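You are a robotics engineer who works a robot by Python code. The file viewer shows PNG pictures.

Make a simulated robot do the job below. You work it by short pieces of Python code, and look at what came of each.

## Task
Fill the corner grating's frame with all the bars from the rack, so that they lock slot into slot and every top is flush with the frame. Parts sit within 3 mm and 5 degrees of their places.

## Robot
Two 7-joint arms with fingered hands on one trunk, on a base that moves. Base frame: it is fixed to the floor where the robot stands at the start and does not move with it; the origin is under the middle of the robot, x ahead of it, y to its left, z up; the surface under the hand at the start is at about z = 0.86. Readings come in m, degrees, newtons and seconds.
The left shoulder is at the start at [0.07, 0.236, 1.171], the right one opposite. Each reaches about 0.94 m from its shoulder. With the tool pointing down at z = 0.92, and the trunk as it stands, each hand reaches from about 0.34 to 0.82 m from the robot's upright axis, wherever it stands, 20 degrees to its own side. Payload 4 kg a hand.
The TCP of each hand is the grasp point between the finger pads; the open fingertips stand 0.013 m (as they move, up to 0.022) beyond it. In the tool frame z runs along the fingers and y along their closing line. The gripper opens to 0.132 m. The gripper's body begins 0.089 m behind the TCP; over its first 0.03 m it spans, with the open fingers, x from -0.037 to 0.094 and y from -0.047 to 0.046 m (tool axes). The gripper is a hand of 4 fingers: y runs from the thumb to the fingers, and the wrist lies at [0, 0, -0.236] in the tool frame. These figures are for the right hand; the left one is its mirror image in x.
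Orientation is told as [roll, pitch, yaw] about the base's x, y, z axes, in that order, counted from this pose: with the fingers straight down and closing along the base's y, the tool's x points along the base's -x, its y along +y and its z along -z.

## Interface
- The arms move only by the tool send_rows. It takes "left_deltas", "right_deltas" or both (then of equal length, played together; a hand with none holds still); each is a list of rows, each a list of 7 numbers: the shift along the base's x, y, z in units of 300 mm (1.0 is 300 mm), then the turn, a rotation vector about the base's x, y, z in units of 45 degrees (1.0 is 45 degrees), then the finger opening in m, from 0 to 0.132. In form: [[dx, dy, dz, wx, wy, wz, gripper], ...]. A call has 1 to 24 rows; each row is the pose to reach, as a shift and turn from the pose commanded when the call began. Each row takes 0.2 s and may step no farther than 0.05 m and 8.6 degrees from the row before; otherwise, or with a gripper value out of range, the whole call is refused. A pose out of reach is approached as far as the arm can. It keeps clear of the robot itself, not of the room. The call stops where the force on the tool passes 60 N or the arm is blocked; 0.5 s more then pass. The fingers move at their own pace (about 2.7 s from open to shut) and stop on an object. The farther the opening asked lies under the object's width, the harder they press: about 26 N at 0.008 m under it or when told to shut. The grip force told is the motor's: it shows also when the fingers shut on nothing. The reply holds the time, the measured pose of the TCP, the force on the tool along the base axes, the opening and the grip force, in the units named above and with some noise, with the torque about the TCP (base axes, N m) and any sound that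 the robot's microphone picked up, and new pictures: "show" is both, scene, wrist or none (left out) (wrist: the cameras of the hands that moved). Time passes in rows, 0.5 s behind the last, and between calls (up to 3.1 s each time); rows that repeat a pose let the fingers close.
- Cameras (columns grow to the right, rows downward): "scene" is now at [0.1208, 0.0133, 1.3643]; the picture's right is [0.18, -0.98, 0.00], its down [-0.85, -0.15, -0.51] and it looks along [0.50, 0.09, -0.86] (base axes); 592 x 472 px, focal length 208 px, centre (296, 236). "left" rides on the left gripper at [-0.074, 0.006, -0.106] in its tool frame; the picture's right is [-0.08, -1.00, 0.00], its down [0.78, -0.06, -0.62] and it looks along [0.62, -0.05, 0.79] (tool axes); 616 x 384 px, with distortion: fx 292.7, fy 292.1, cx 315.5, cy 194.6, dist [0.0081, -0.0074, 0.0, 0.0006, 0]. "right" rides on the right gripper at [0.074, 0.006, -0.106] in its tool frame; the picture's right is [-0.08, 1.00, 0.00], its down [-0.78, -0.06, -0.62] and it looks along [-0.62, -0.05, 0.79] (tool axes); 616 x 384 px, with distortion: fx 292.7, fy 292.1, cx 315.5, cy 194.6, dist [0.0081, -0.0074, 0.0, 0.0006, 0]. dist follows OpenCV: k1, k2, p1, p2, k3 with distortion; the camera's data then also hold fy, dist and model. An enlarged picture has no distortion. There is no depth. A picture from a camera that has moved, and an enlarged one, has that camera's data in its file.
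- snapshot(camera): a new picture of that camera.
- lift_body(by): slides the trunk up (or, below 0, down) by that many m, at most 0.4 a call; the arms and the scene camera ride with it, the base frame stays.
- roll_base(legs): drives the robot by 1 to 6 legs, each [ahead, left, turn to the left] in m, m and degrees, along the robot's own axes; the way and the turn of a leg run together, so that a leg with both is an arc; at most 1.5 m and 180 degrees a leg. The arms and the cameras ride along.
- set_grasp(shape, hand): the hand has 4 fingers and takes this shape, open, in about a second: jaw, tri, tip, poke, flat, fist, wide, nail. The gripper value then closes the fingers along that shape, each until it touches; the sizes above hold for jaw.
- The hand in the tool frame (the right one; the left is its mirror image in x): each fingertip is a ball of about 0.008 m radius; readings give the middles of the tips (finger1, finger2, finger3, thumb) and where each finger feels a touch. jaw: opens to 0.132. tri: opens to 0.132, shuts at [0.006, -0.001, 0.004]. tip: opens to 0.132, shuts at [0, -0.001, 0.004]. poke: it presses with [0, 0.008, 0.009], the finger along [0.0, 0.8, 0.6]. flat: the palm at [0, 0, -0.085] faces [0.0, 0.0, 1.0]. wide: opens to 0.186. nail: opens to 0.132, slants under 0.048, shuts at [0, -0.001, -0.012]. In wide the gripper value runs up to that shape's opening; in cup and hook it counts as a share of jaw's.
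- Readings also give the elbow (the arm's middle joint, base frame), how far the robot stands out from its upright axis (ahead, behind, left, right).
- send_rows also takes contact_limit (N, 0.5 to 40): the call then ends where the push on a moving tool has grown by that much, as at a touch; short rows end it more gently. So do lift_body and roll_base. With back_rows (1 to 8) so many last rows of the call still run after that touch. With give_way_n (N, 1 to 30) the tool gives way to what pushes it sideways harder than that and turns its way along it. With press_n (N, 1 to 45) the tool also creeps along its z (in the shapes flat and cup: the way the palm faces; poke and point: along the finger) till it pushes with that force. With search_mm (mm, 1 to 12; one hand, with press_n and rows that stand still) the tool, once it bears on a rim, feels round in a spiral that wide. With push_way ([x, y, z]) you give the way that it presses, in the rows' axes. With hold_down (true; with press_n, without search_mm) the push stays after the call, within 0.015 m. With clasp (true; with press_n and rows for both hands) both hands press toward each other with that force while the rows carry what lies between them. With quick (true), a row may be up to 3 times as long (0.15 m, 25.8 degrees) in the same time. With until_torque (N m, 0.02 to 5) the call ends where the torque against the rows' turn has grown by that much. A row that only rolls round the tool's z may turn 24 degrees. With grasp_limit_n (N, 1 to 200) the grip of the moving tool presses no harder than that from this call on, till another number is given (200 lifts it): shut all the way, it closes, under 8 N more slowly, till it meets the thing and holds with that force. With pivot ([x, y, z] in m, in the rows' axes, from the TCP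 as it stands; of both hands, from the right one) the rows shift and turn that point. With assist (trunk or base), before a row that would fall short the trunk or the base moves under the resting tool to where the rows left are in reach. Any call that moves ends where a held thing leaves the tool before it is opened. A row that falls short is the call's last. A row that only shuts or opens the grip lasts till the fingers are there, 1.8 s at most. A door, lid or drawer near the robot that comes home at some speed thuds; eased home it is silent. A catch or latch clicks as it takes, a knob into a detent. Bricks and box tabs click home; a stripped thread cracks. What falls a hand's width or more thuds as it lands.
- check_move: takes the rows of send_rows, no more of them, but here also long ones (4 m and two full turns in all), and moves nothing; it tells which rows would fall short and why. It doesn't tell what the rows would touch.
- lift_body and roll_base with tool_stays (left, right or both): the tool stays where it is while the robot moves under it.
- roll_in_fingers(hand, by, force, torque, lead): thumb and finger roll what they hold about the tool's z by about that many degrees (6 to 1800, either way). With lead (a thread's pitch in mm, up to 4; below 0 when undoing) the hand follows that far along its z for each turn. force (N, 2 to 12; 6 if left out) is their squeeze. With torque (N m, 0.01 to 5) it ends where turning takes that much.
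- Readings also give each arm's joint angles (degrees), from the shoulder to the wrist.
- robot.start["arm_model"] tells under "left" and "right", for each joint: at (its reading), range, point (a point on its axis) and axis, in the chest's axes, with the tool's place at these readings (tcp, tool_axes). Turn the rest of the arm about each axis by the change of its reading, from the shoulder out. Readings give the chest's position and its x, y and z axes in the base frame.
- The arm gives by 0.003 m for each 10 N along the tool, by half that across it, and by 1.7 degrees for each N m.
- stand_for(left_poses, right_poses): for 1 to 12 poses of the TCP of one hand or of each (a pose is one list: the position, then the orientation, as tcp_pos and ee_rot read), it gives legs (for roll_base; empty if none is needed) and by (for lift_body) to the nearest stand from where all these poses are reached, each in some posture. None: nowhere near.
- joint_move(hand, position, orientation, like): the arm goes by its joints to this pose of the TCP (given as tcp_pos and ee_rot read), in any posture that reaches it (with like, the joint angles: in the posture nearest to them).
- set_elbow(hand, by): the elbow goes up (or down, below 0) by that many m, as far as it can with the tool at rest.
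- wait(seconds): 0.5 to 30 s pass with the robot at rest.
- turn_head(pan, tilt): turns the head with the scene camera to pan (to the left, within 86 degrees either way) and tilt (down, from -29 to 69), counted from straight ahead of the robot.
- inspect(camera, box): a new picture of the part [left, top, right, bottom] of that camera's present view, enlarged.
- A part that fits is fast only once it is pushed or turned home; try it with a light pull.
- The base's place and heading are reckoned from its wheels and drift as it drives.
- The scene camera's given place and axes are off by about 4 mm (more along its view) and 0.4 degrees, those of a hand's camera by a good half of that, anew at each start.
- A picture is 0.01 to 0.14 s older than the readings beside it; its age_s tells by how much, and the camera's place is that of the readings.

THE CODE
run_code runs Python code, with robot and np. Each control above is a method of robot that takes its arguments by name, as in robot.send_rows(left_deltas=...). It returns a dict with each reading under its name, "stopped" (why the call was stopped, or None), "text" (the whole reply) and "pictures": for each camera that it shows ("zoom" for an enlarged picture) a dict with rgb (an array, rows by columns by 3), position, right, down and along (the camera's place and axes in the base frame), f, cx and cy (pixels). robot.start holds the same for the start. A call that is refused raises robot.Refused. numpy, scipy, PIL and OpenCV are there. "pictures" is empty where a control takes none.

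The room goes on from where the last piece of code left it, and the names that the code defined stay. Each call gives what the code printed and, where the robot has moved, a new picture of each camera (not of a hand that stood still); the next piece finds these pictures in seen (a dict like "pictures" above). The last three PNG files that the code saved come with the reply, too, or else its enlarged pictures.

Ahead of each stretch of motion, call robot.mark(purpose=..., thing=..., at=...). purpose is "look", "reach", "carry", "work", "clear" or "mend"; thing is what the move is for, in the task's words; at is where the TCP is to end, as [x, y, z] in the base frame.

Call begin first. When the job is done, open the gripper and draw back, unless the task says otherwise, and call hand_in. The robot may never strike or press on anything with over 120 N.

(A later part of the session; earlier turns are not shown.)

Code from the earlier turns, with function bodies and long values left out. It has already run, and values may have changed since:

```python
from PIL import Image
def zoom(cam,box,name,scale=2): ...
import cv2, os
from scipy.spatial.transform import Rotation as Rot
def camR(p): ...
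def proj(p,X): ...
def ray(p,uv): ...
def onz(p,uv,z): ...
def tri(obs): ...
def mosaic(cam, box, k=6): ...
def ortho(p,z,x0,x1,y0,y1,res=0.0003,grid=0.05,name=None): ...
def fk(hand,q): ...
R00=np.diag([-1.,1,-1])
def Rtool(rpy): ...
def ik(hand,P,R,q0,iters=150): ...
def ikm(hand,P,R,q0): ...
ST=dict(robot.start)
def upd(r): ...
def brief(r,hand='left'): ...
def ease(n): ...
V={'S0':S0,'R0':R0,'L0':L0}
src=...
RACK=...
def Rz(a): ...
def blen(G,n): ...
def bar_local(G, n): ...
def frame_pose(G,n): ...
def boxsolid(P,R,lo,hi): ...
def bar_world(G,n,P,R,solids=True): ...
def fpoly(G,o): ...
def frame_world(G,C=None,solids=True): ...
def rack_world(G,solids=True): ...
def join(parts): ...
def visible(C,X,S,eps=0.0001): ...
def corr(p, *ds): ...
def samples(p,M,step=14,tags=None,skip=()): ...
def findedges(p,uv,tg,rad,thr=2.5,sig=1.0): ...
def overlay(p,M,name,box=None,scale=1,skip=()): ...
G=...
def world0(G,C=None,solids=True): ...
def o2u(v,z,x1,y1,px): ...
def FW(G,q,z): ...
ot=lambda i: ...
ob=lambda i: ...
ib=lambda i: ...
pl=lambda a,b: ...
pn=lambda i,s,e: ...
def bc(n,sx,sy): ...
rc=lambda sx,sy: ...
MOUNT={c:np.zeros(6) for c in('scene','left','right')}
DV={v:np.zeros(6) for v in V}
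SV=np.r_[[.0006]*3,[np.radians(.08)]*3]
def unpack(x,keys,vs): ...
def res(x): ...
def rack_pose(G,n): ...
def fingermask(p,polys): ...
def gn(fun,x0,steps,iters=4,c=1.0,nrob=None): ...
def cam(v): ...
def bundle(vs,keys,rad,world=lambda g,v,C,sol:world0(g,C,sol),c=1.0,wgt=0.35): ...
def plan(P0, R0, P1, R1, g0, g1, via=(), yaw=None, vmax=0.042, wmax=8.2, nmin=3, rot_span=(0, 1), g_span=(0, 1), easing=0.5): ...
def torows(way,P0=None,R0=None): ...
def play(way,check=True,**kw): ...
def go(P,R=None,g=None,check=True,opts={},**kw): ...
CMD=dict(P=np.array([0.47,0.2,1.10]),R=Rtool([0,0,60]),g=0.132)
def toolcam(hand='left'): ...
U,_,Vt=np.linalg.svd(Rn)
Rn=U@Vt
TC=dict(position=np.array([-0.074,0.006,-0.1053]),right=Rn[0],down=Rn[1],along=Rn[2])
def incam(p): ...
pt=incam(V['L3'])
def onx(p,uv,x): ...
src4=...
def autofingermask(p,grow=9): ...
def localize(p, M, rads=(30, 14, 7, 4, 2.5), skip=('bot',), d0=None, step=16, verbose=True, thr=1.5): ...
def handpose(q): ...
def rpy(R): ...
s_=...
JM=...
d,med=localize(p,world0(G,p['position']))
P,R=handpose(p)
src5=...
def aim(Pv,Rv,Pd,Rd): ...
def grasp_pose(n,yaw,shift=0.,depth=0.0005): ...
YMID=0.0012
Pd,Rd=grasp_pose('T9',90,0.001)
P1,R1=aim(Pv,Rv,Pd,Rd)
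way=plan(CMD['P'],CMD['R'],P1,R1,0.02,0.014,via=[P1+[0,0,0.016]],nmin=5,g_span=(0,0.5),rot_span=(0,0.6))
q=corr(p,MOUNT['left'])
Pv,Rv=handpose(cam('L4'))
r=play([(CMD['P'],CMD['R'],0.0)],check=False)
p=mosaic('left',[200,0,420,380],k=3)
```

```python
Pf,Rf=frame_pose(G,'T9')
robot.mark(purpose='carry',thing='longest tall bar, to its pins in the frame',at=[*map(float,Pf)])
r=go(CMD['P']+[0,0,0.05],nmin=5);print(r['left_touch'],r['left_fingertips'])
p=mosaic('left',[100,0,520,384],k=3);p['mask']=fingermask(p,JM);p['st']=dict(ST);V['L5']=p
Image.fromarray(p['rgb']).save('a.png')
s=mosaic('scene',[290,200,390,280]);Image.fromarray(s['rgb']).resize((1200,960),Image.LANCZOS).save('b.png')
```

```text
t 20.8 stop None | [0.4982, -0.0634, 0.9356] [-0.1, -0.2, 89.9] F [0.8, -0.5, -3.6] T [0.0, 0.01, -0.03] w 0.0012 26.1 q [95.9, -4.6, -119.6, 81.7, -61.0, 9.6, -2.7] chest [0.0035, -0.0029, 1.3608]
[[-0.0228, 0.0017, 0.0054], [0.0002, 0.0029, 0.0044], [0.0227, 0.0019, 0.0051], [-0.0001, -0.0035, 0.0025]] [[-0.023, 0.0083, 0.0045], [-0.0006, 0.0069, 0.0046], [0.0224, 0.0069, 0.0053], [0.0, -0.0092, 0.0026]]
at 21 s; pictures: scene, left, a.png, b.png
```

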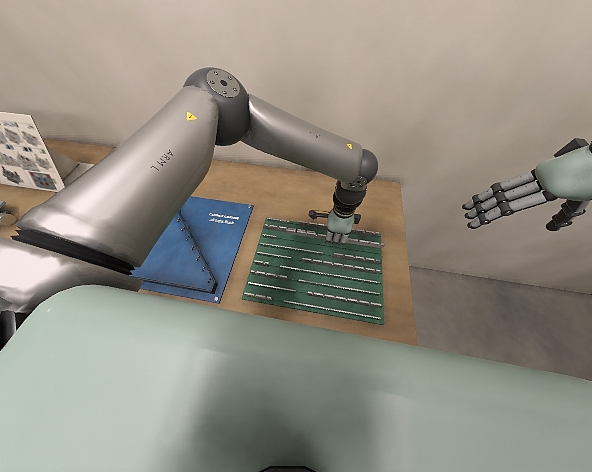

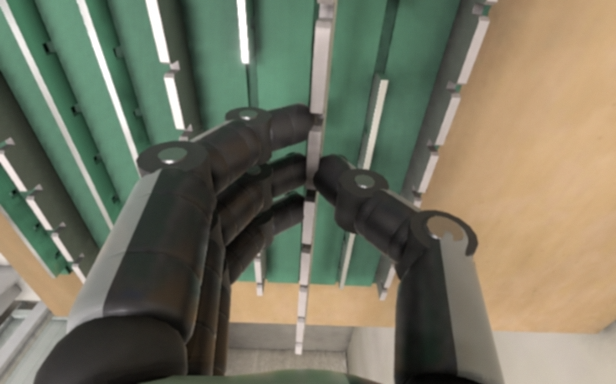

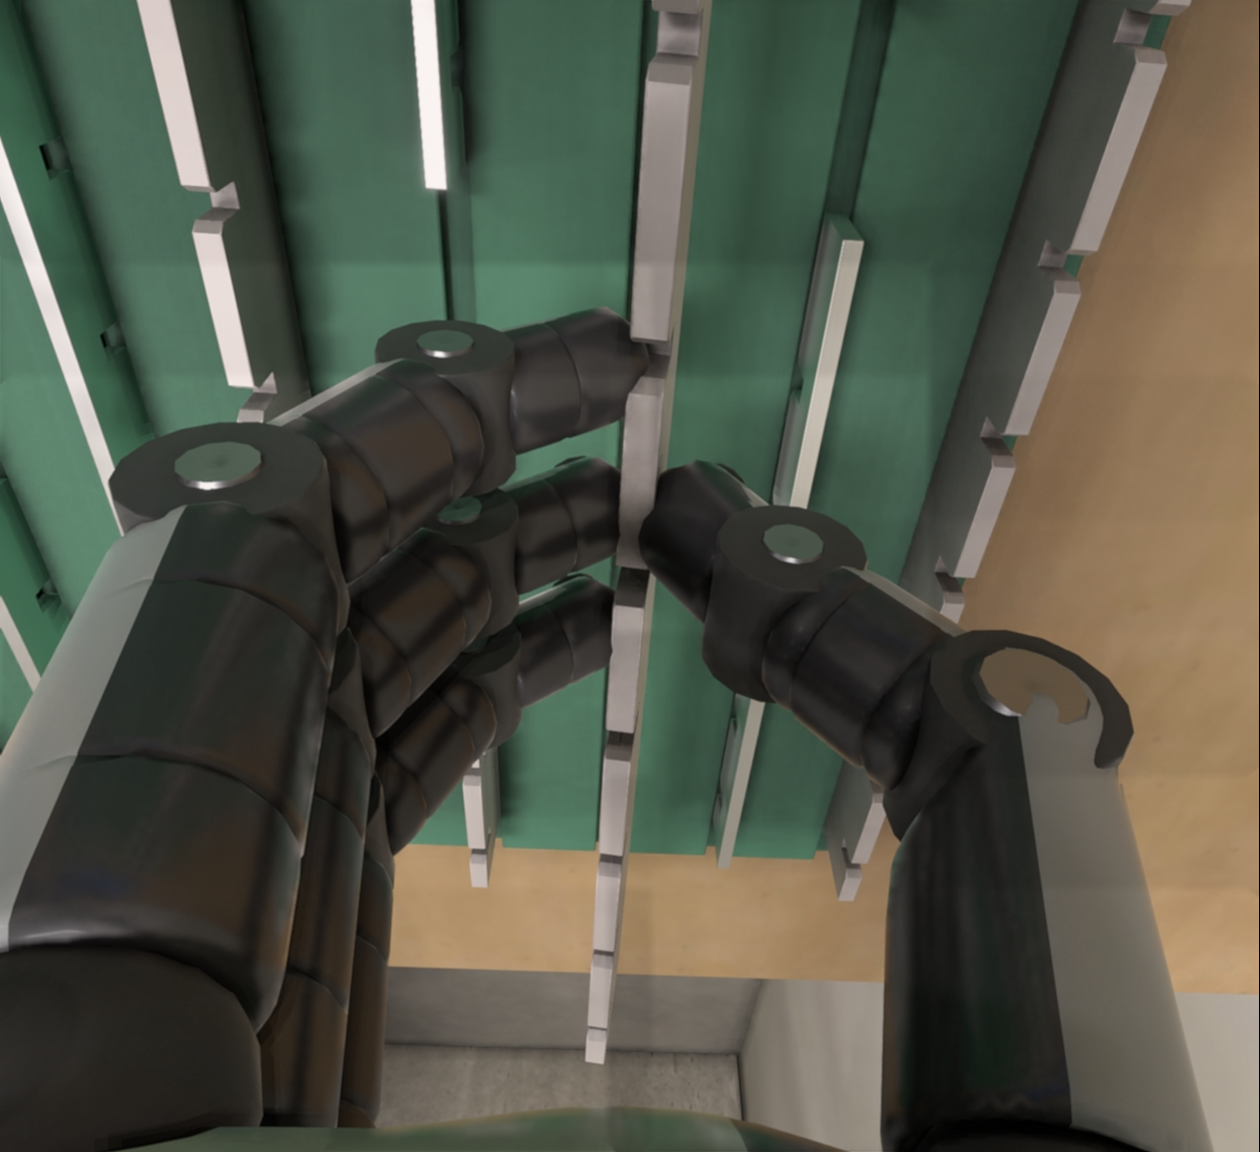

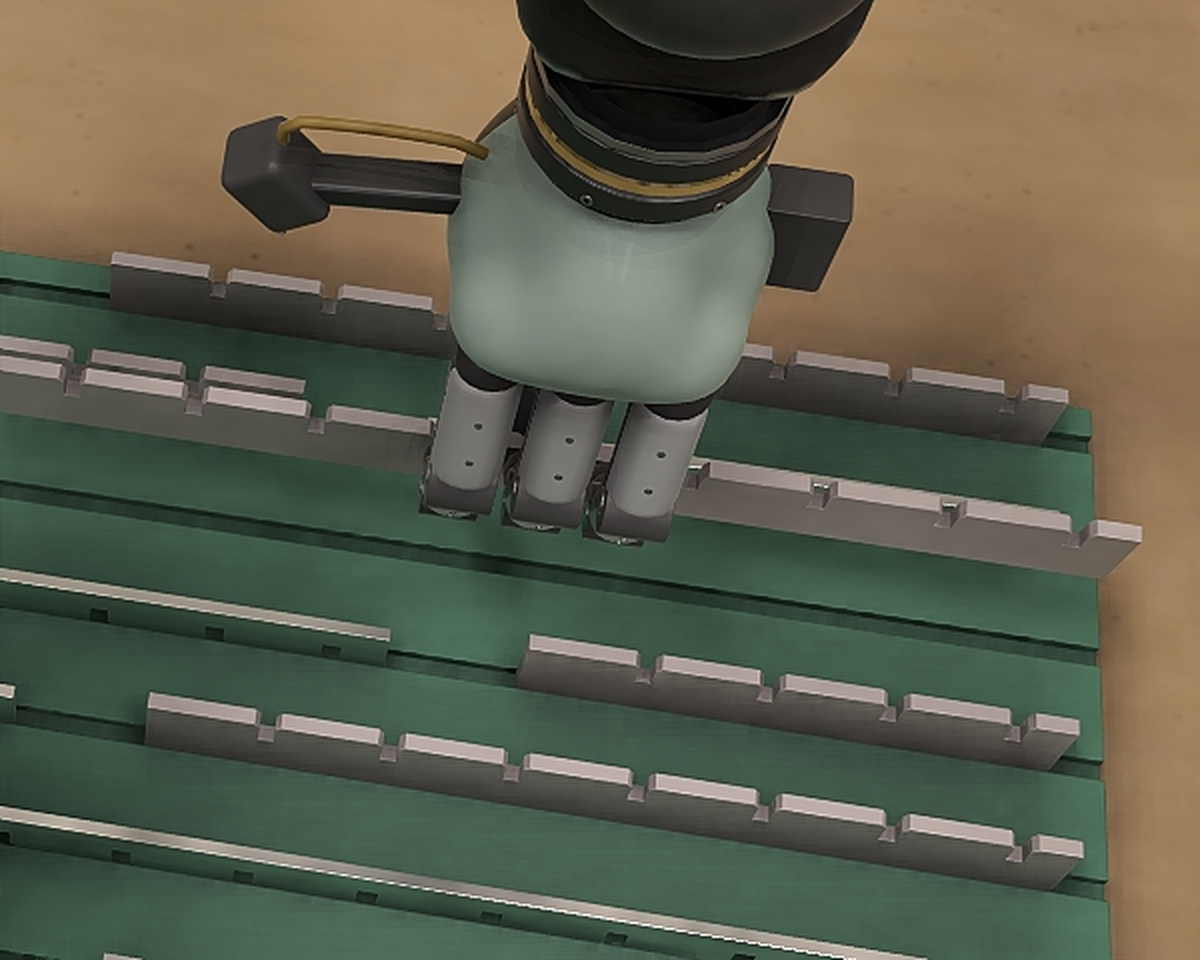

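```python
src6=r'''
def posemul(P,R,x): return P+R@x[:3],R@Rot.from_rotvec(x[3:]).as_matrix()
def fitbar(n,P,R,cams,rads=(12,6,3.5,2.5),others=[],sig=np.r_[.003,.003,.003,.15,.05,.05],verbose=True,step=8):
    x=np.zeros(6);A0,B0,T,_=bar_world(G,n,np.zeros(3),np.eye(3),False)
    for rad in rads:
        D=[];Pp,Rp=posemul(P,R,x);M=bar_world(G,n,Pp,Rp);M=(M[0],M[1],M[2],M[3]+others)
        for c in cams:
            rr=rad if c['cam']!='scene' else max(2,rad/3)
            idx,ts,uv,tg=samples(c,M,step=step);e,nr,ok=findedges(c,uv,tg,rr,thr=1.2,sig=max(1,rr/8))
            D.append((c,(A0[idx]+(B0[idx]-A0[idx])*ts[:,None])[ok],e[ok],nr[ok]))
        w=0.35*min(1,4/rad);N=sum(len(d[1]) for d in D)
        def fun(x):
            Pp,Rp=posemul(P,R,x);return np.concatenate([((proj(c,X@Rp.T+Pp)-e)*nr).sum(1)*w for c,X,e,nr in D]+[x/sig])
        x,r,H=gn(fun,x,np.full(6,1e-6),12,max(0.6,rad/4)*w,N)
    if verbose:print('bar',n,'n',[len(d[1]) for d in D],'med %.2f'%(np.median(np.abs(r[:N]))/w),'inl %.2f'%np.mean(np.abs(r[:N])/w<1),'sd',(np.sqrt(np.diag(np.linalg.inv(H)))*np.r_[[1000]*3,[57.3]*3]).round(2))
    return posemul(P,R,x)
def inhand(Pb,Rb,Ph,Rh): return Rh.T@(Pb-Ph),Rh.T@Rb
'''
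open('lib.py','a').write(src6);exec(src6)
WHERE={n:'rack' for n in RACK};WHERE['T9']='hand';PLACED={}
def world(G,C,solids=True,where=None,part=None):
    where=where or WHERE;parts=[]
    if part in(None,'rack'):parts+=[rack_world(G,solids)]+[bar_world(G,n,*rack_pose(G,n),solids) for n in RACK if where[n]=='rack']
    if part in(None,'frame'):parts+=[frame_world(G,C,solids)]+[bar_world(G,n,*PLACED[n],solids) for n in RACK if where[n]=='frame']
    return join(parts)
JC=[[(20,384),(65,310),(125,150),(215,103),(300,98),(312,118),(306,160),(300,226),(238,285),(235,384)],[(388,384),(392,270),(328,215),(316,175),(330,148),(400,168),(485,212),(505,384)]]
V['L5']['mask']=fingermask(V['L5'],JC)
Pb,Rb=rack_pose(G,'T9');hb=inhand(Pb,Rb,*handpose(cam('L4')));print(hb)
q=corr(V['L5'],MOUNT['left']);Ph,Rh=handpose(q);Pb,Rb=Ph+Rh@hb[0],Rh@hb[1]
M=world(G,q['position']);M=(*M[:3],M[3]+bar_world(G,'T9',Pb,Rb)[3]);DV['L5'],med=localize(q,M);q=cam('L5');Ph,Rh=handpose(q);print(Ph,rpy(Rh))
for r0 in [-0.1,0.1,0]:
    Pb,Rb=posemul(Ph+Rh@hb[0],Rh@hb[1],np.r_[0,0,0,r0,0,0]);Pb,Rb=fitbar('T9',Pb,Rb,[q]);h=inhand(Pb,Rb,Ph,Rh);print(h[0],Rot.from_matrix(hb[1].T@h[1]).as_rotvec(degrees=True))
    if r0==0.1:overlay(q,bar_world(G,'T9',Pb,Rb),'a.png',box=(450,0,850,1150))
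    if r0==-0.1:overlay(q,bar_world(G,'T9',Pb,Rb),'b.png',box=(450,0,850,1150))
```

```text
(array([-0.0003, -0.0008, -0.0008]), array([[ 1.    , -0.0057, -0.0044],
       [-0.0057, -1.    , -0.0029],
       [-0.0044,  0.0029, -1.    ]]))
loc n 563 med 0.30 d [-0.81 -0.65  1.12 -0.44  0.48  0.17]
[ 0.4974 -0.0625  0.9349] [-0.1618 -0.2029 89.9173]
bar T9 n [394] med 0.27 inl 0.88 sd [0.18 0.06 0.39 0.14 0.18 0.03]
[-0.0002  0.0001 -0.0008] [ 0.7721 -0.1288 -0.059 ]
bar T9 n [397] med 0.20 inl 0.87 sd [0.15 0.04 0.33 0.14 0.15 0.03]
[-0.0002  0.0001 -0.0009] [ 6.6148 -0.0632 -0.0732]
bar T9 n [394] med 0.28 inl 0.88 sd [0.18 0.04 0.4  0.14 0.18 0.03]
[-0.0002  0.0001 -0.0008] [ 0.7742 -0.1286 -0.059 ]
at 21 s; pictures: b.png, a.png
```

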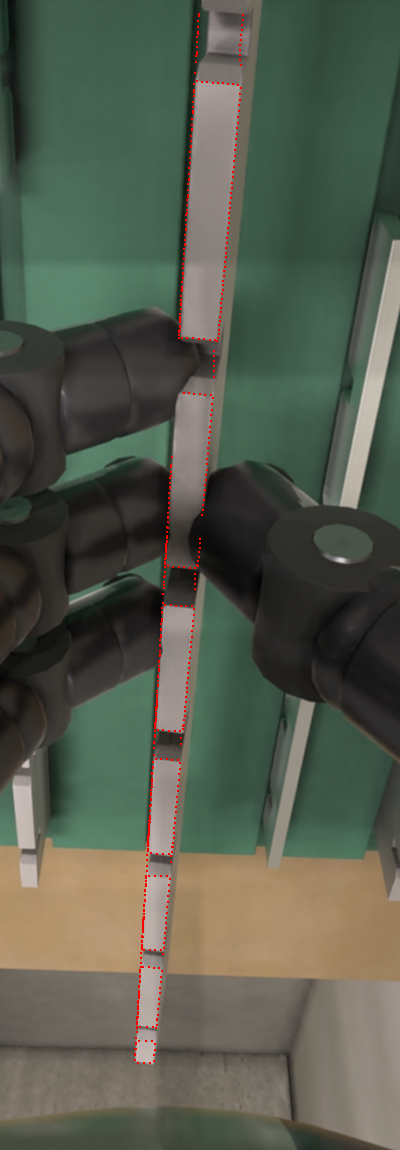

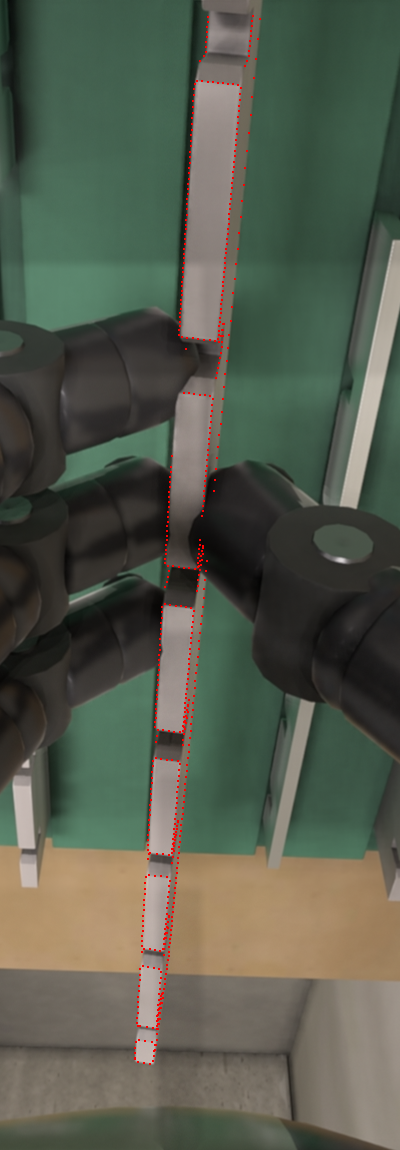

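```python
Pb,Rb=posemul(Ph+Rh@hb[0],Rh@hb[1],np.r_[0,0,0,0.11,0,0]);Pb,Rb=fitbar('T9',Pb,Rb,[q]);HB=inhand(Pb,Rb,Ph,Rh)
def handfor(Pb,Rb,h): R=Rb@h[1].T;return Pb-R@h[0],R
G['cl']=0.001
Pf,Rf=frame_pose(G,'T9');Pd,Rd=handfor(Pf+[0,0,0.036],Rf,HB);print(Pd,rpy(Rd))
r=go(Pd,Rd,via=[Pd+[0.005,-0.02,0.018]])
p=mosaic('left',[0,0,616,384],k=3);p['mask']=fingermask(p,JC);p['st']=dict(ST);V['L6']=p
Image.fromarray(p['rgb'][:,400:1500]).save('a.png')
s=mosaic('scene',[98,200,245,318]);Image.fromarray(s['rgb']).save('b.png')
```

```text
bar T9 n [397] med 0.21 inl 0.87 sd [0.15 0.04 0.33 0.14 0.15 0.03]
[0.2933 0.4914 0.9226] [ 6.4513 -0.2798 89.959 ]
t 25.5 stop None | [0.2934, 0.49, 0.9248] [6.6, -0.4, 89.7] F [1.0, -0.2, -2.3] T [-0.02, -0.01, 0.02] w 0.0013 25.8 q [100.2, 91.9, -124.8, 115.7, -74.1, -8.7, -67.3] chest [0.0027, 0.0006, 1.3624]
at 26 s; pictures: scene, left, a.png, b.png
```

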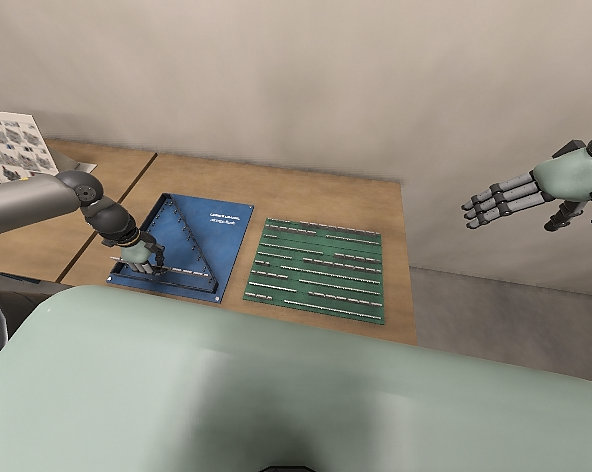

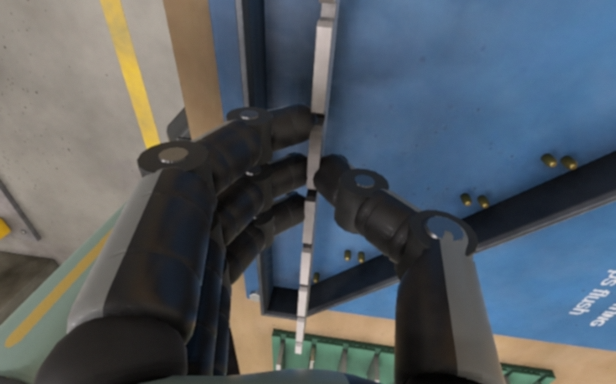

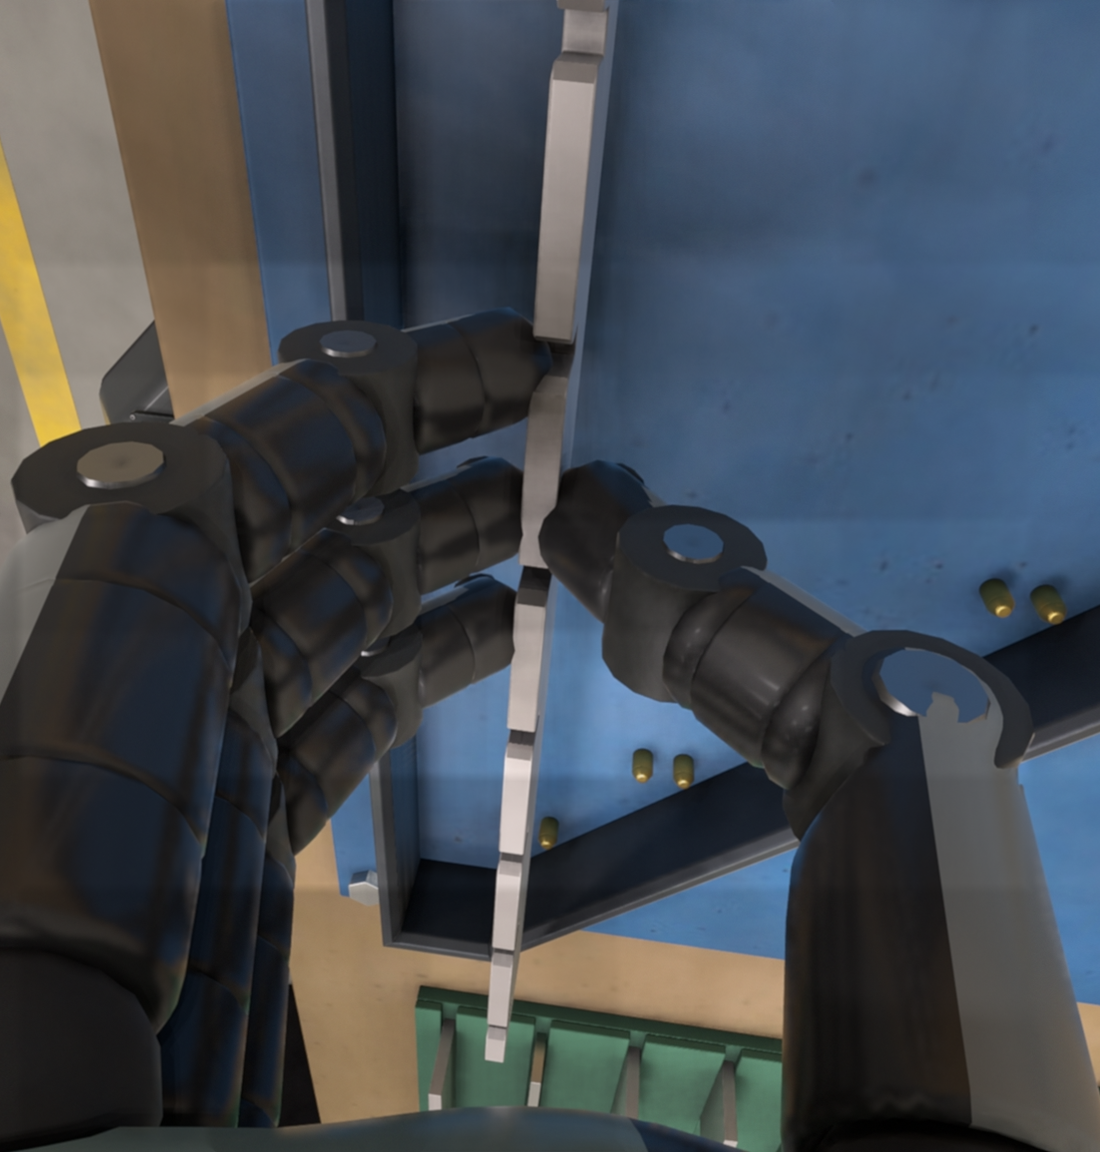

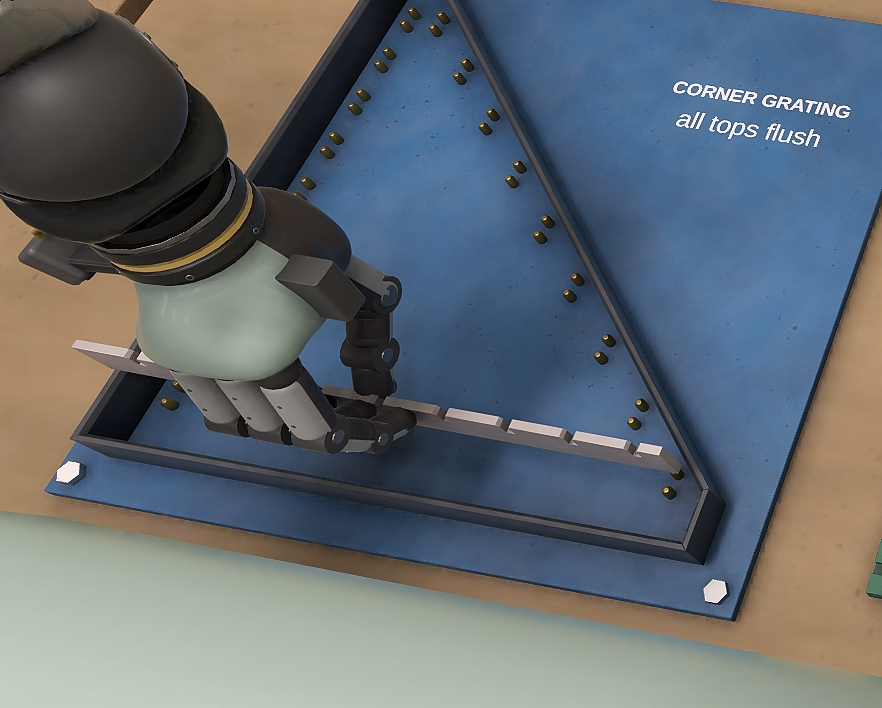

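```python
src7=r'''
def armmask(c,Ph,Rh,shape='jaw'):
    m=np.zeros(c['rgb'].shape[:2],np.uint8);T=lambda *v:Ph+Rh@np.array(v)
    W=T(0,0,-0.236);E=np.array(ST['left_elbow']);Sh=np.array(ST['chest position'])+[0.067,0.234,0]
    caps=[(T(-.015,0,-.11),T(-.01,0,-.15),.043),(T(.015,0,-.11),T(.01,0,-.15),.043),(T(0,0,-.15),T(0,0,-.3),.052),(T(0,0,-.29),E,.075),(E,Sh,.09),(T(0,0,-.125),T(-.085,.006,-.12),.022),(T(0,0,-.125),T(.055,.0,-.12),.02)]
    for x in(-.023,0,.023):
        if shape=='jaw' or x==0:pts=[(x,.008,.005),(x,.027,-.011),(x,.04,-.043),(x,.025,-.09)]
        else:pts=[(x,.103,-.02),(x,.06,-.06),(x,.025,-.09)]
        caps+=[(T(*pts[i]),T(*pts[i+1]),.012 if i<1 else .015) for i in range(len(pts)-1)]
    pts=[(0,-.009,.003),(0,-.023,-.017),(0,-.044,-.043),(0,-.03,-.1)];caps+=[(T(*pts[i]),T(*pts[i+1]),.012 if i<1 else .016) for i in range(3)]
    for A,B,rad in caps:
        for s in np.linspace(0,1,25):
            X=A+(B-A)*s;v=X-c['position'];d=np.linalg.norm(v);v=v/d;e1=np.cross(v,[0,0,1.]);e1/=np.linalg.norm(e1);e2=np.cross(v,e1);a=np.linspace(0,6.283,16)[:,None]
            ring=X+rad*(np.cos(a)*e1+np.sin(a)*e2)
            if ((ring-c['position'])@camR(c)[2]).min()>0.03:cv2.fillConvexPoly(m,proj(c,ring).clip(-5000,5000).astype(np.int32),1)
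    return m>0
def relpose(Pb,Rb,Pf,Rf):
    return (Rf.T@(Pb-Pf)*1000).round(2),Rot.from_matrix(Rf.T@Rb).as_rotvec(degrees=True).round(2)
def held_look(n,lab,polys,k=3,show=True,rads=(12,6,3.5,2.5),part=None):
    global HB
    p=mosaic('left',[0,0,616,384],k=k);p['mask']=fingermask(p,polys);p['st']=dict(ST);V[lab]=p
    q=corr(p,MOUNT['left']);Ph,Rh=handpose(q);Pb,Rb=Ph+Rh@HB[0],Rh@HB[1]
    M=world(G,q['position'],part=part);M=(*M[:3],M[3]+bar_world(G,n,Pb,Rb)[3]);DV[lab],med=localize(q,M,rads=(24,12,6,3.5,2.5));q=cam(lab);Ph,Rh=handpose(q)
    Pb,Rb=fitbar(n,Ph+Rh@HB[0],Rh@HB[1],[q],rads=rads,others=world(G,q['position'],part='frame')[3]);Pf,Rf=frame_pose(G,n);print(' hand cam only: bar-target',*relpose(Pb,Rb,Pf,Rf))
    s=mosaic('scene',[98,180,262,310]);s['mask']=armmask(corr(s,MOUNT['scene']),Ph,Rh,ST['left_shape']);V[lab+'s']=s;s=corr(s,MOUNT['scene'])
    Ms=world(G,s['position'],part='frame');DV[lab+'s'],med=localize(s,(*Ms[:3],Ms[3]+bar_world(G,n,Pb,Rb)[3]),rads=(6,3,2));s=cam(lab+'s')
    Pb,Rb=fitbar(n,Pb,Rb,[q,s],rads=(4,2.5),others=Ms[3]);HB=inhand(Pb,Rb,Ph,Rh);print(' both: bar-target',*relpose(Pb,Rb,Pf,Rf),'| in hand',(HB[0]*1000).round(2),'roll %.1f'%np.degrees(np.arcsin(HB[1][1,2])),'| hand-cmd',((Ph-CMD['P'])*1000).round(1),(rpy(Rh)-rpy(CMD['R'])).round(2))
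    if show:
        overlay(q,join([M,bar_world(G,n,Pb,Rb)])[:3]+(world(G,q['position'])[3]+bar_world(G,n,Pb,Rb)[3],),'a.png',box=(300,0,1600,1152),scale=0.7);overlay(s,join([Ms,bar_world(G,n,Pb,Rb)]),'b.png',box=(0,40,850,760))
    return Ph,Rh,Pb,Rb
'''
open('lib.py','a').write(src7);exec(src7)
Ph,Rh,Pb,Rb=held_look('T9','L6',JC)
```

```text
loc n 543 med 0.34 d [ 0.04 -1.39 -0.04  0.19  1.41 -0.91]
bar T9 n [392] med 0.23 inl 0.88 sd [0.15 0.04 0.33 0.14 0.15 0.03]
 hand cam only: bar-target [ 0.39  0.56 37.4 ] [ 0.45  0.31 -0.38]
loc n 564 med 0.14 d [-0.04  0.1  -0.06  0.07  0.14 -0.  ]
bar T9 n [392, 145] med 0.18 inl 0.91 sd [0.12 0.04 0.23 0.13 0.11 0.03]
 both: bar-target [ 0.38  0.56 37.43] [ 0.45  0.32 -0.38] | in hand [-0.45 -0.24 -0.88] roll 7.1 | hand-cmd [ 0.2 -0.6  1.5] [ 0.24 -0.25 -0.22]
at 26 s; pictures: a.png, b.png
```

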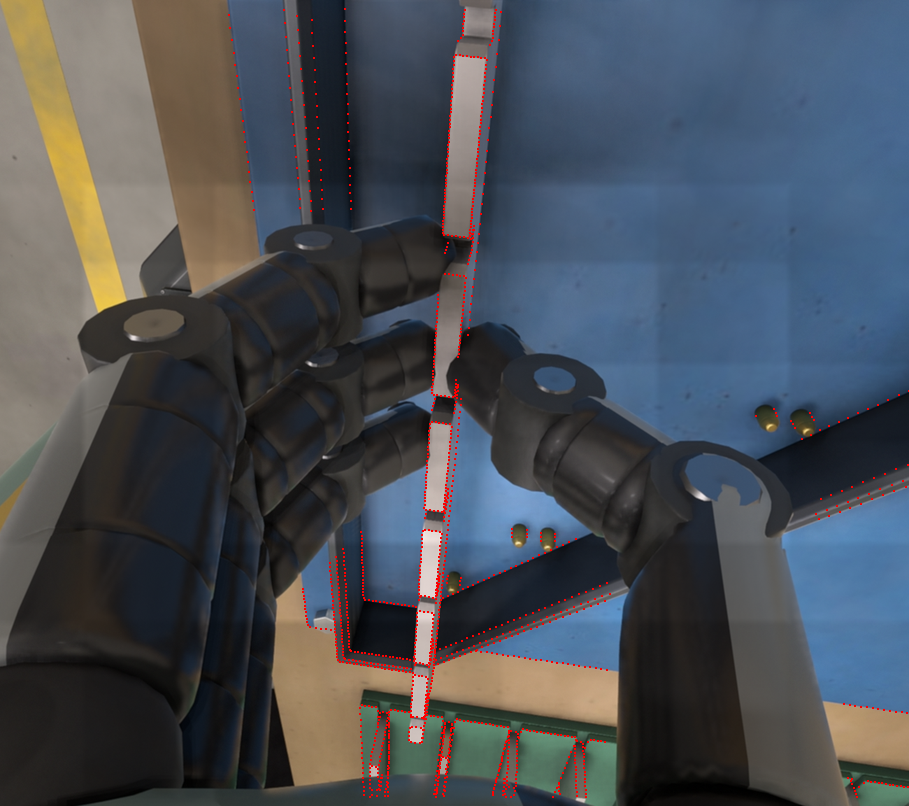

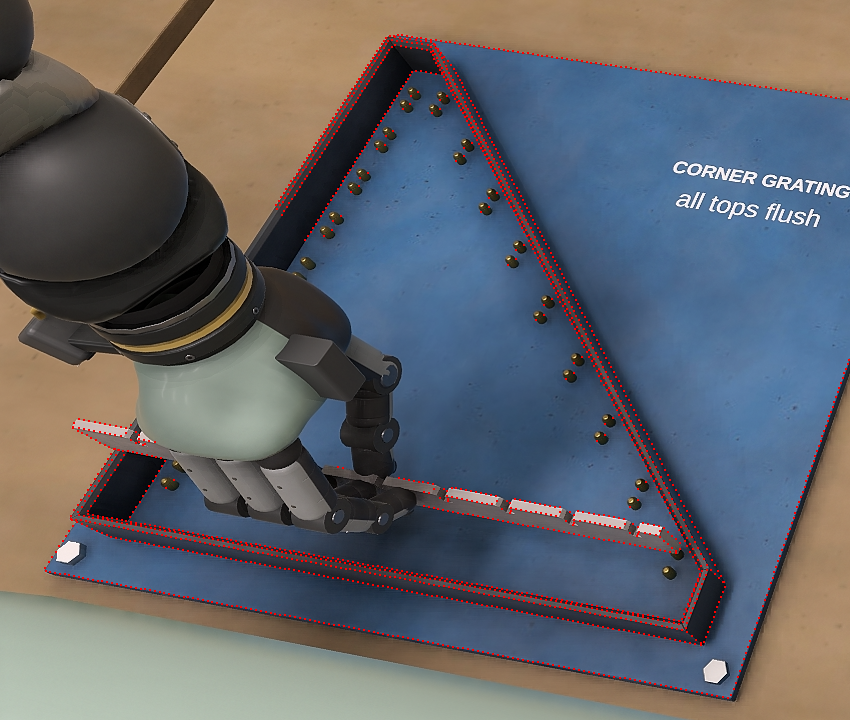

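```python
def descend(n,Ph,Rh,dz,first=0.005,step=0.005,limit=8,extra=np.zeros(3),hold=0):
    Pf,Rf=frame_pose(G,n);Pd,Rd=handfor(Pf+[0,0,dz]+extra,Rf,HB);P1,R1=aim(Ph,Rh,Pd,Rd);z0=CMD['P'][2];tot=z0-P1[2]
    nrow=max(1,int(np.ceil(tot/step)));zs=z0-tot*np.arange(1,nrow+1)/nrow
    way=[(np.r_[P1[:2],z],R1,CMD['g']) for z in zs]+[(P1,R1,CMD['g'])]*hold
    return play(way,check=False,contact_limit=limit)
r=descend('T9',Ph,Rh,0.013)
Ph,Rh,Pb,Rb=held_look('T9','L7',JC)
```

```text
t 26.9 stop None | [0.2933, 0.4903, 0.8973] [6.8, 0.1, 90.2] F [-0.7, 0.3, -3.2] T [-0.02, -0.01, 0.02] w 0.0009 25.9 q [96.8, 89.7, -127.0, 112.8, -68.1, -8.8, -68.3] chest [0.0028, 0.0007, 1.3624]
loc n 517 med 0.34 d [-1.26 -1.14  0.26 -1.01  1.3   0.17]
bar T9 n [392] med 0.21 inl 0.90 sd [0.15 0.04 0.32 0.13 0.15 0.03]
 hand cam only: bar-target [-0.19  0.49 10.79] [ 0.39 -0.31  0.09]
loc n 556 med 0.13 d [ 0.02  0.09 -0.09  0.04  0.15  0.02]
bar T9 n [392, 141] med 0.21 inl 0.92 sd [0.13 0.04 0.24 0.13 0.12 0.03]
 both: bar-target [-0.27  0.51 10.97] [ 0.39 -0.24  0.08] | in hand [-0.51 -0.24 -1.  ] roll 7.2 | hand-cmd [ 0.7 -0.4 -0.6] [-0.09  0.01 -0.1 ]
at 27 s; pictures: scene, left, a.png, b.png
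```

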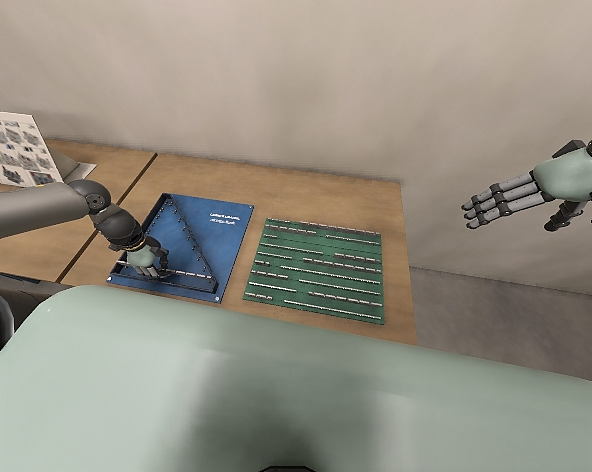

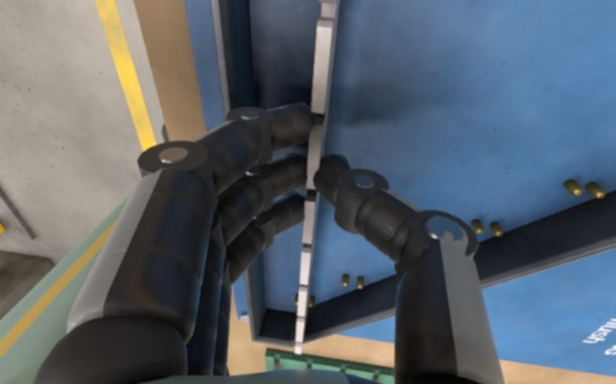

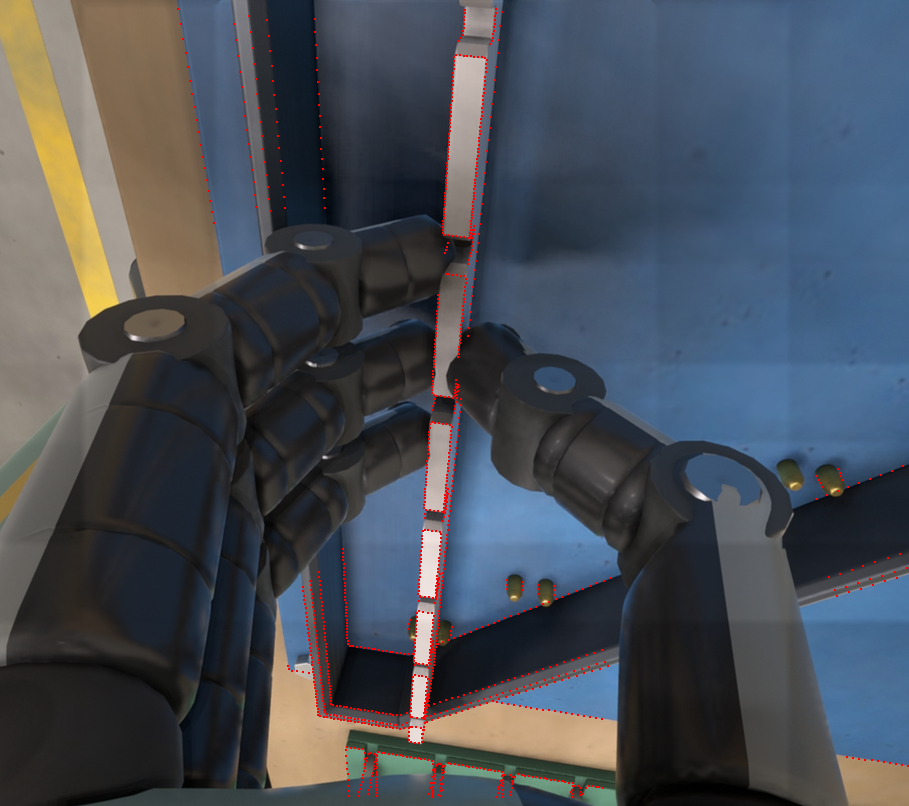

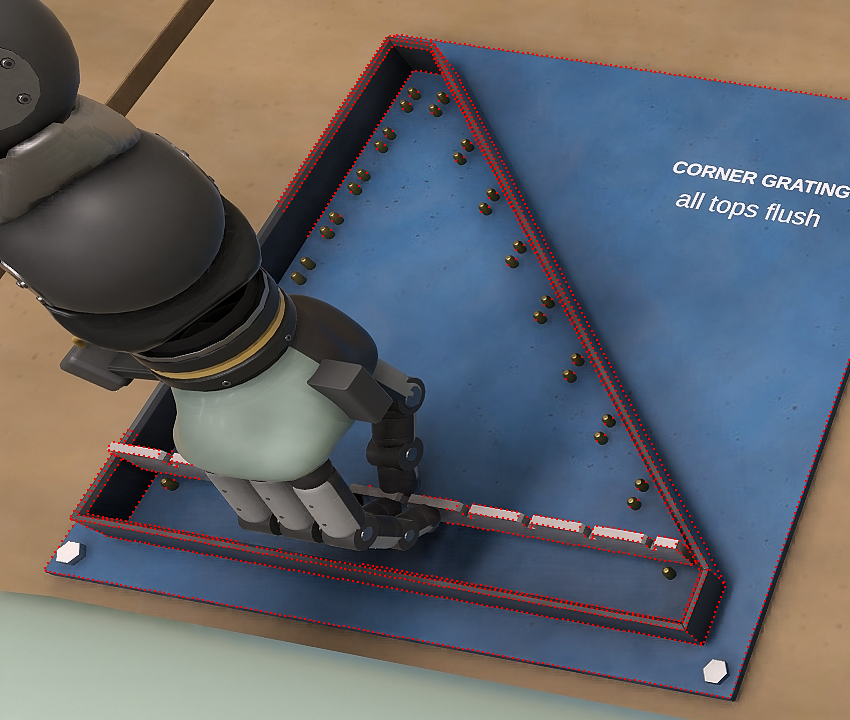

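```python
r=descend('T9',Ph,Rh,0.0,step=0.004,limit=7)
Ph,Rh,Pb,Rb=held_look('T9','L8',JC)
```

```text
t 27.9 stop None | [0.2927, 0.49, 0.888] [7.4, -0.4, 90.2] F [0.3, -0.2, -4.4] T [-0.04, -0.01, 0.0] w 0.0009 25.7 q [95.1, 87.9, -127.8, 111.8, -66.1, -9.1, -67.9] chest [0.0027, 0.0006, 1.3624]
loc n 478 med 0.35 d [-0.61 -1.32  0.32  1.72 -0.2   0.89]
bar T9 n [387] med 0.27 inl 0.88 sd [0.15 0.05 0.32 0.14 0.15 0.03]
 hand cam only: bar-target [ 0.6  -0.51 -0.03] [ 0.22 -0.01 -0.01]
loc n 545 med 0.13 d [ 0.    0.06 -0.05  0.05  0.14  0.03]
bar T9 n [388, 139] med 0.24 inl 0.91 sd [0.13 0.04 0.24 0.14 0.11 0.03]
 both: bar-target [ 0.54 -0.49  0.1 ] [ 0.21  0.03 -0.01] | in hand [-0.52 -0.23 -0.99] roll 7.6 | hand-cmd [ 0.3 -0.9 -0.5] [ 0.12 -0.14 -0.01]
at 28 s; pictures: scene, left, a.png, b.png
```

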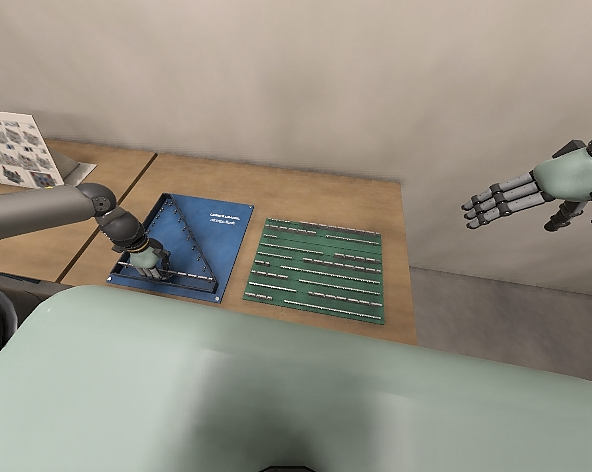

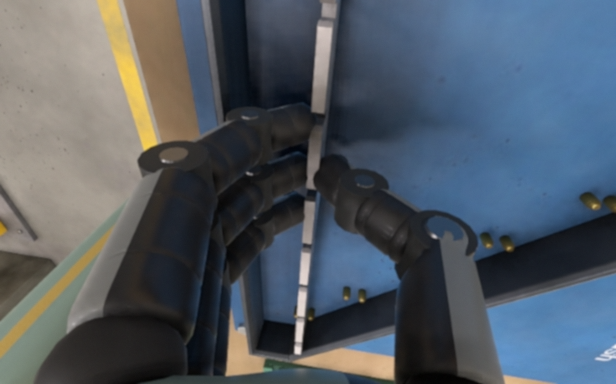

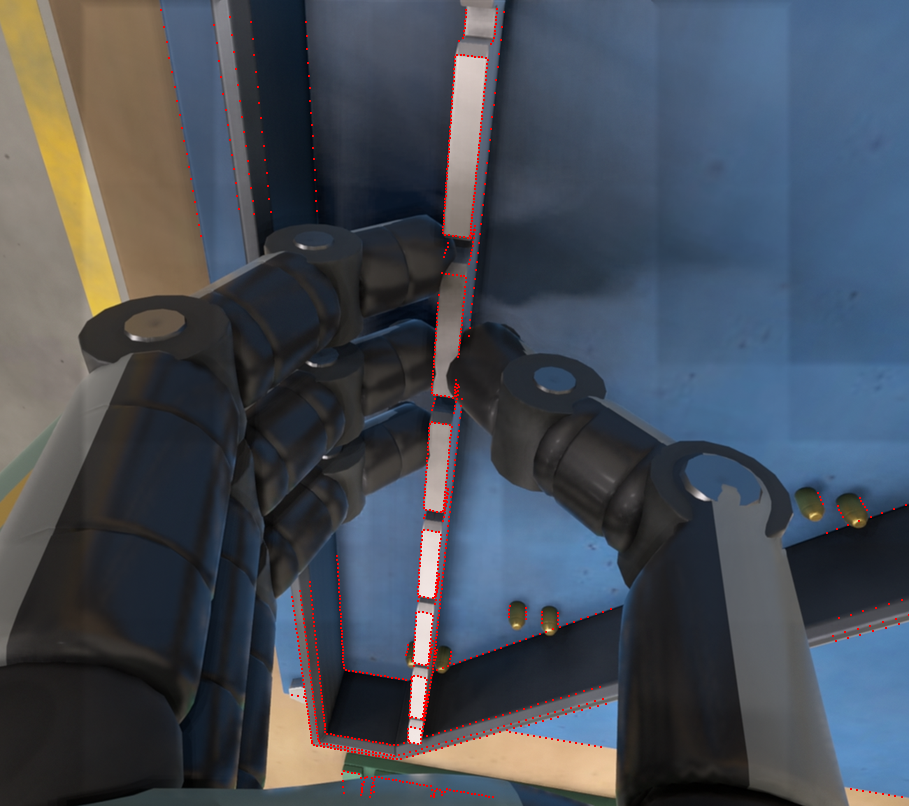

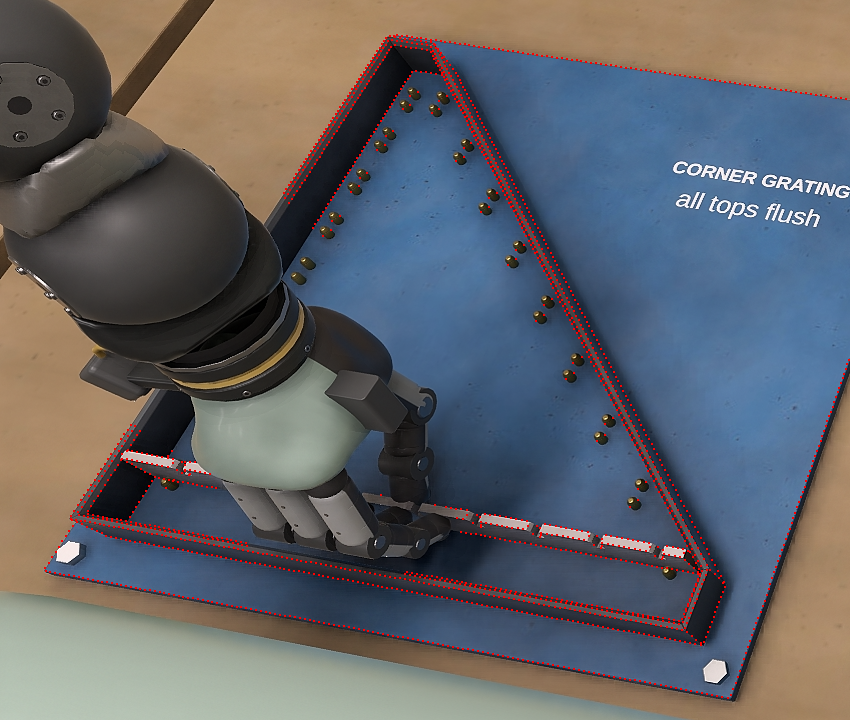

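```python
src8=r'''
def HG(n,flip=False,shift=0.,depth=0.0038,roll=7.,y=-0.0003):
    # wanted pose of the bar in the tool; shift: TCP towards the short end
    Rx=Rot.from_euler('x',roll,degrees=True).as_matrix();R=Rx@(np.diag([-1.,1,-1]) if flip else np.diag([1.,-1,-1]))
    return np.array([0,y,0])+R[:,2]*depth-R[:,0]*shift,R
def yawof(R): return np.degrees(np.arctan2(-R[1,0],-R[0,0]))
def turn(R0,R1,want):
    d=(yawof(R1)-yawof(R0)-want+180)%360-180;return want+d
def release_and_reach(nxt,h,nudge=np.zeros(3),want=0,gopen=0.014,hover=0.028,up=0.03,label=None):
    cur=[n for n in WHERE if WHERE[n]=='hand'][0]
    robot.mark(purpose='clear',thing='bar set in the frame',at=[*map(float,CMD['P']+[0,0,up])])
    way=[]
    if np.any(nudge):way.append((CMD['P']+nudge,CMD['R'],CMD['g']))
    way.append((CMD['P']+nudge,CMD['R'],gopen));r=play(way,check=False)
    assert r['left_grip_width']>gopen-0.004,'not open'
    WHERE[cur]='frame';PLACED[cur]=(Pb+nudge,Rb)
    if nxt is None:return
    Pd,Rd=handfor(*rack_pose(G,nxt),h);robot.mark(purpose='reach',thing=label or 'next bar on the rack',at=[*map(float,Pd)])
    P0=CMD['P'];Pt=Pd+[0,0,hover];d=Pt-P0;d[2]=0;d/=np.linalg.norm(d)
    return go(Pt,Rd,gopen,via=[P0+[0,0,up+0.012],np.r_[(Pt-d*0.03)[:2],max(Pt[2]+0.008,P0[2]+up)]],yaw=turn(CMD['R'],Rd,want),rot_span=(0.05,0.97))
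def free_look(lab,polys,part=None):
    p=mosaic('left',[0,0,616,384],k=3);p['mask']=fingermask(p,polys);p['st']=dict(ST);V[lab]=p
    q=corr(p,MOUNT['left']);M=world(G,q['position'],part=part);DV[lab],med=localize(q,M,rads=(24,12,6,3.5,2.5));q=cam(lab);Ph,Rh=handpose(q)
    print(' hand-cmd',((Ph-CMD['P'])*1000).round(1),Rot.from_matrix(Rh@CMD['R'].T).as_rotvec(degrees=True).round(2));assert med<0.6
    return Ph,Rh
def survey(lab,names=None,show='c.png'):
    Ph,Rh=np.array(ST['left_tcp_pos']),Rtool(ST['left_ee_rot'])
    s=mosaic('scene',[98,180,262,310]);s['mask']=armmask(corr(s,MOUNT['scene']),Ph,Rh,ST['left_shape']);V[lab]=s;s=corr(s,MOUNT['scene'])
    DV[lab],med=localize(s,world(G,s['position'],part='frame'),rads=(6,3,2));s=cam(lab)
    for n in names or list(PLACED):
        oth=join([frame_world(G)]+[bar_world(G,m,*PLACED[m]) for m in PLACED if m!=n])[3]
        try:
            P,R=frame_pose(G,n);P=P+R[:,0]*(R[:,0]@(PLACED[n][0]-P));P,R=fitbar(n,P,R,[s],rads=(8,6),others=oth,sig=np.r_[.002,.0005,.0001,.02,.001,.005],verbose=False,step=5)
            PLACED[n]=(P,R);print(n,*relpose(P,R,*frame_pose(G,n)))
        except Exception as e:print(n,'hidden')
    if show:overlay(s,world(G,s['position'],part='frame'),show,box=(0,40,850,760),scale=1.3)
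'''
open('lib.py','a').write(src8);exec(src8)
h=HG('T8',shift=0.0)
r=release_and_reach('T8',h,nudge=np.array([0.0003,0.0005,-0.0004]),label='second longest tall bar on the rack')
Ph,Rh=free_look('L9',JM);survey('S9')
```

```text
t 29.3 stop None | [0.2916, 0.4918, 0.8868] [7.4, -0.4, 90.3] F [-0.3, -0.4, 0.3] T [0.02, 0.0, 0.0] w 0.0144 0.0 q [95.1, 88.0, -127.8, 111.5, -66.1, -9.0, -68.2] chest [0.0023, 0.0002, 1.3624]
t 34.6 stop None | [0.5748, -0.0773, 0.9117] [7.1, -0.1, 90.1] F [0.0, 0.4, -0.1] T [-0.01, 0.0, 0.0] w 0.0127 0.0 q [84.3, -20.4, -124.6, 33.3, -69.9, 29.4, -31.1] chest [0.0051, -0.0024, 1.3599]
loc n 876 med 0.32 d [ 0.3  -0.24  0.29  1.26  1.77  0.46]
 hand-cmd [-0.5  1.2  0.7] [ 0.17  0.03 -0.02]
loc n 2 med 0.07 d [ 0.01  0.03 -0.01 -0.13  0.03 -0.06]
T9 [0.04 0.   0.  ] [0. 0. 0.]
at 35 s; pictures: scene, left, c.png
```

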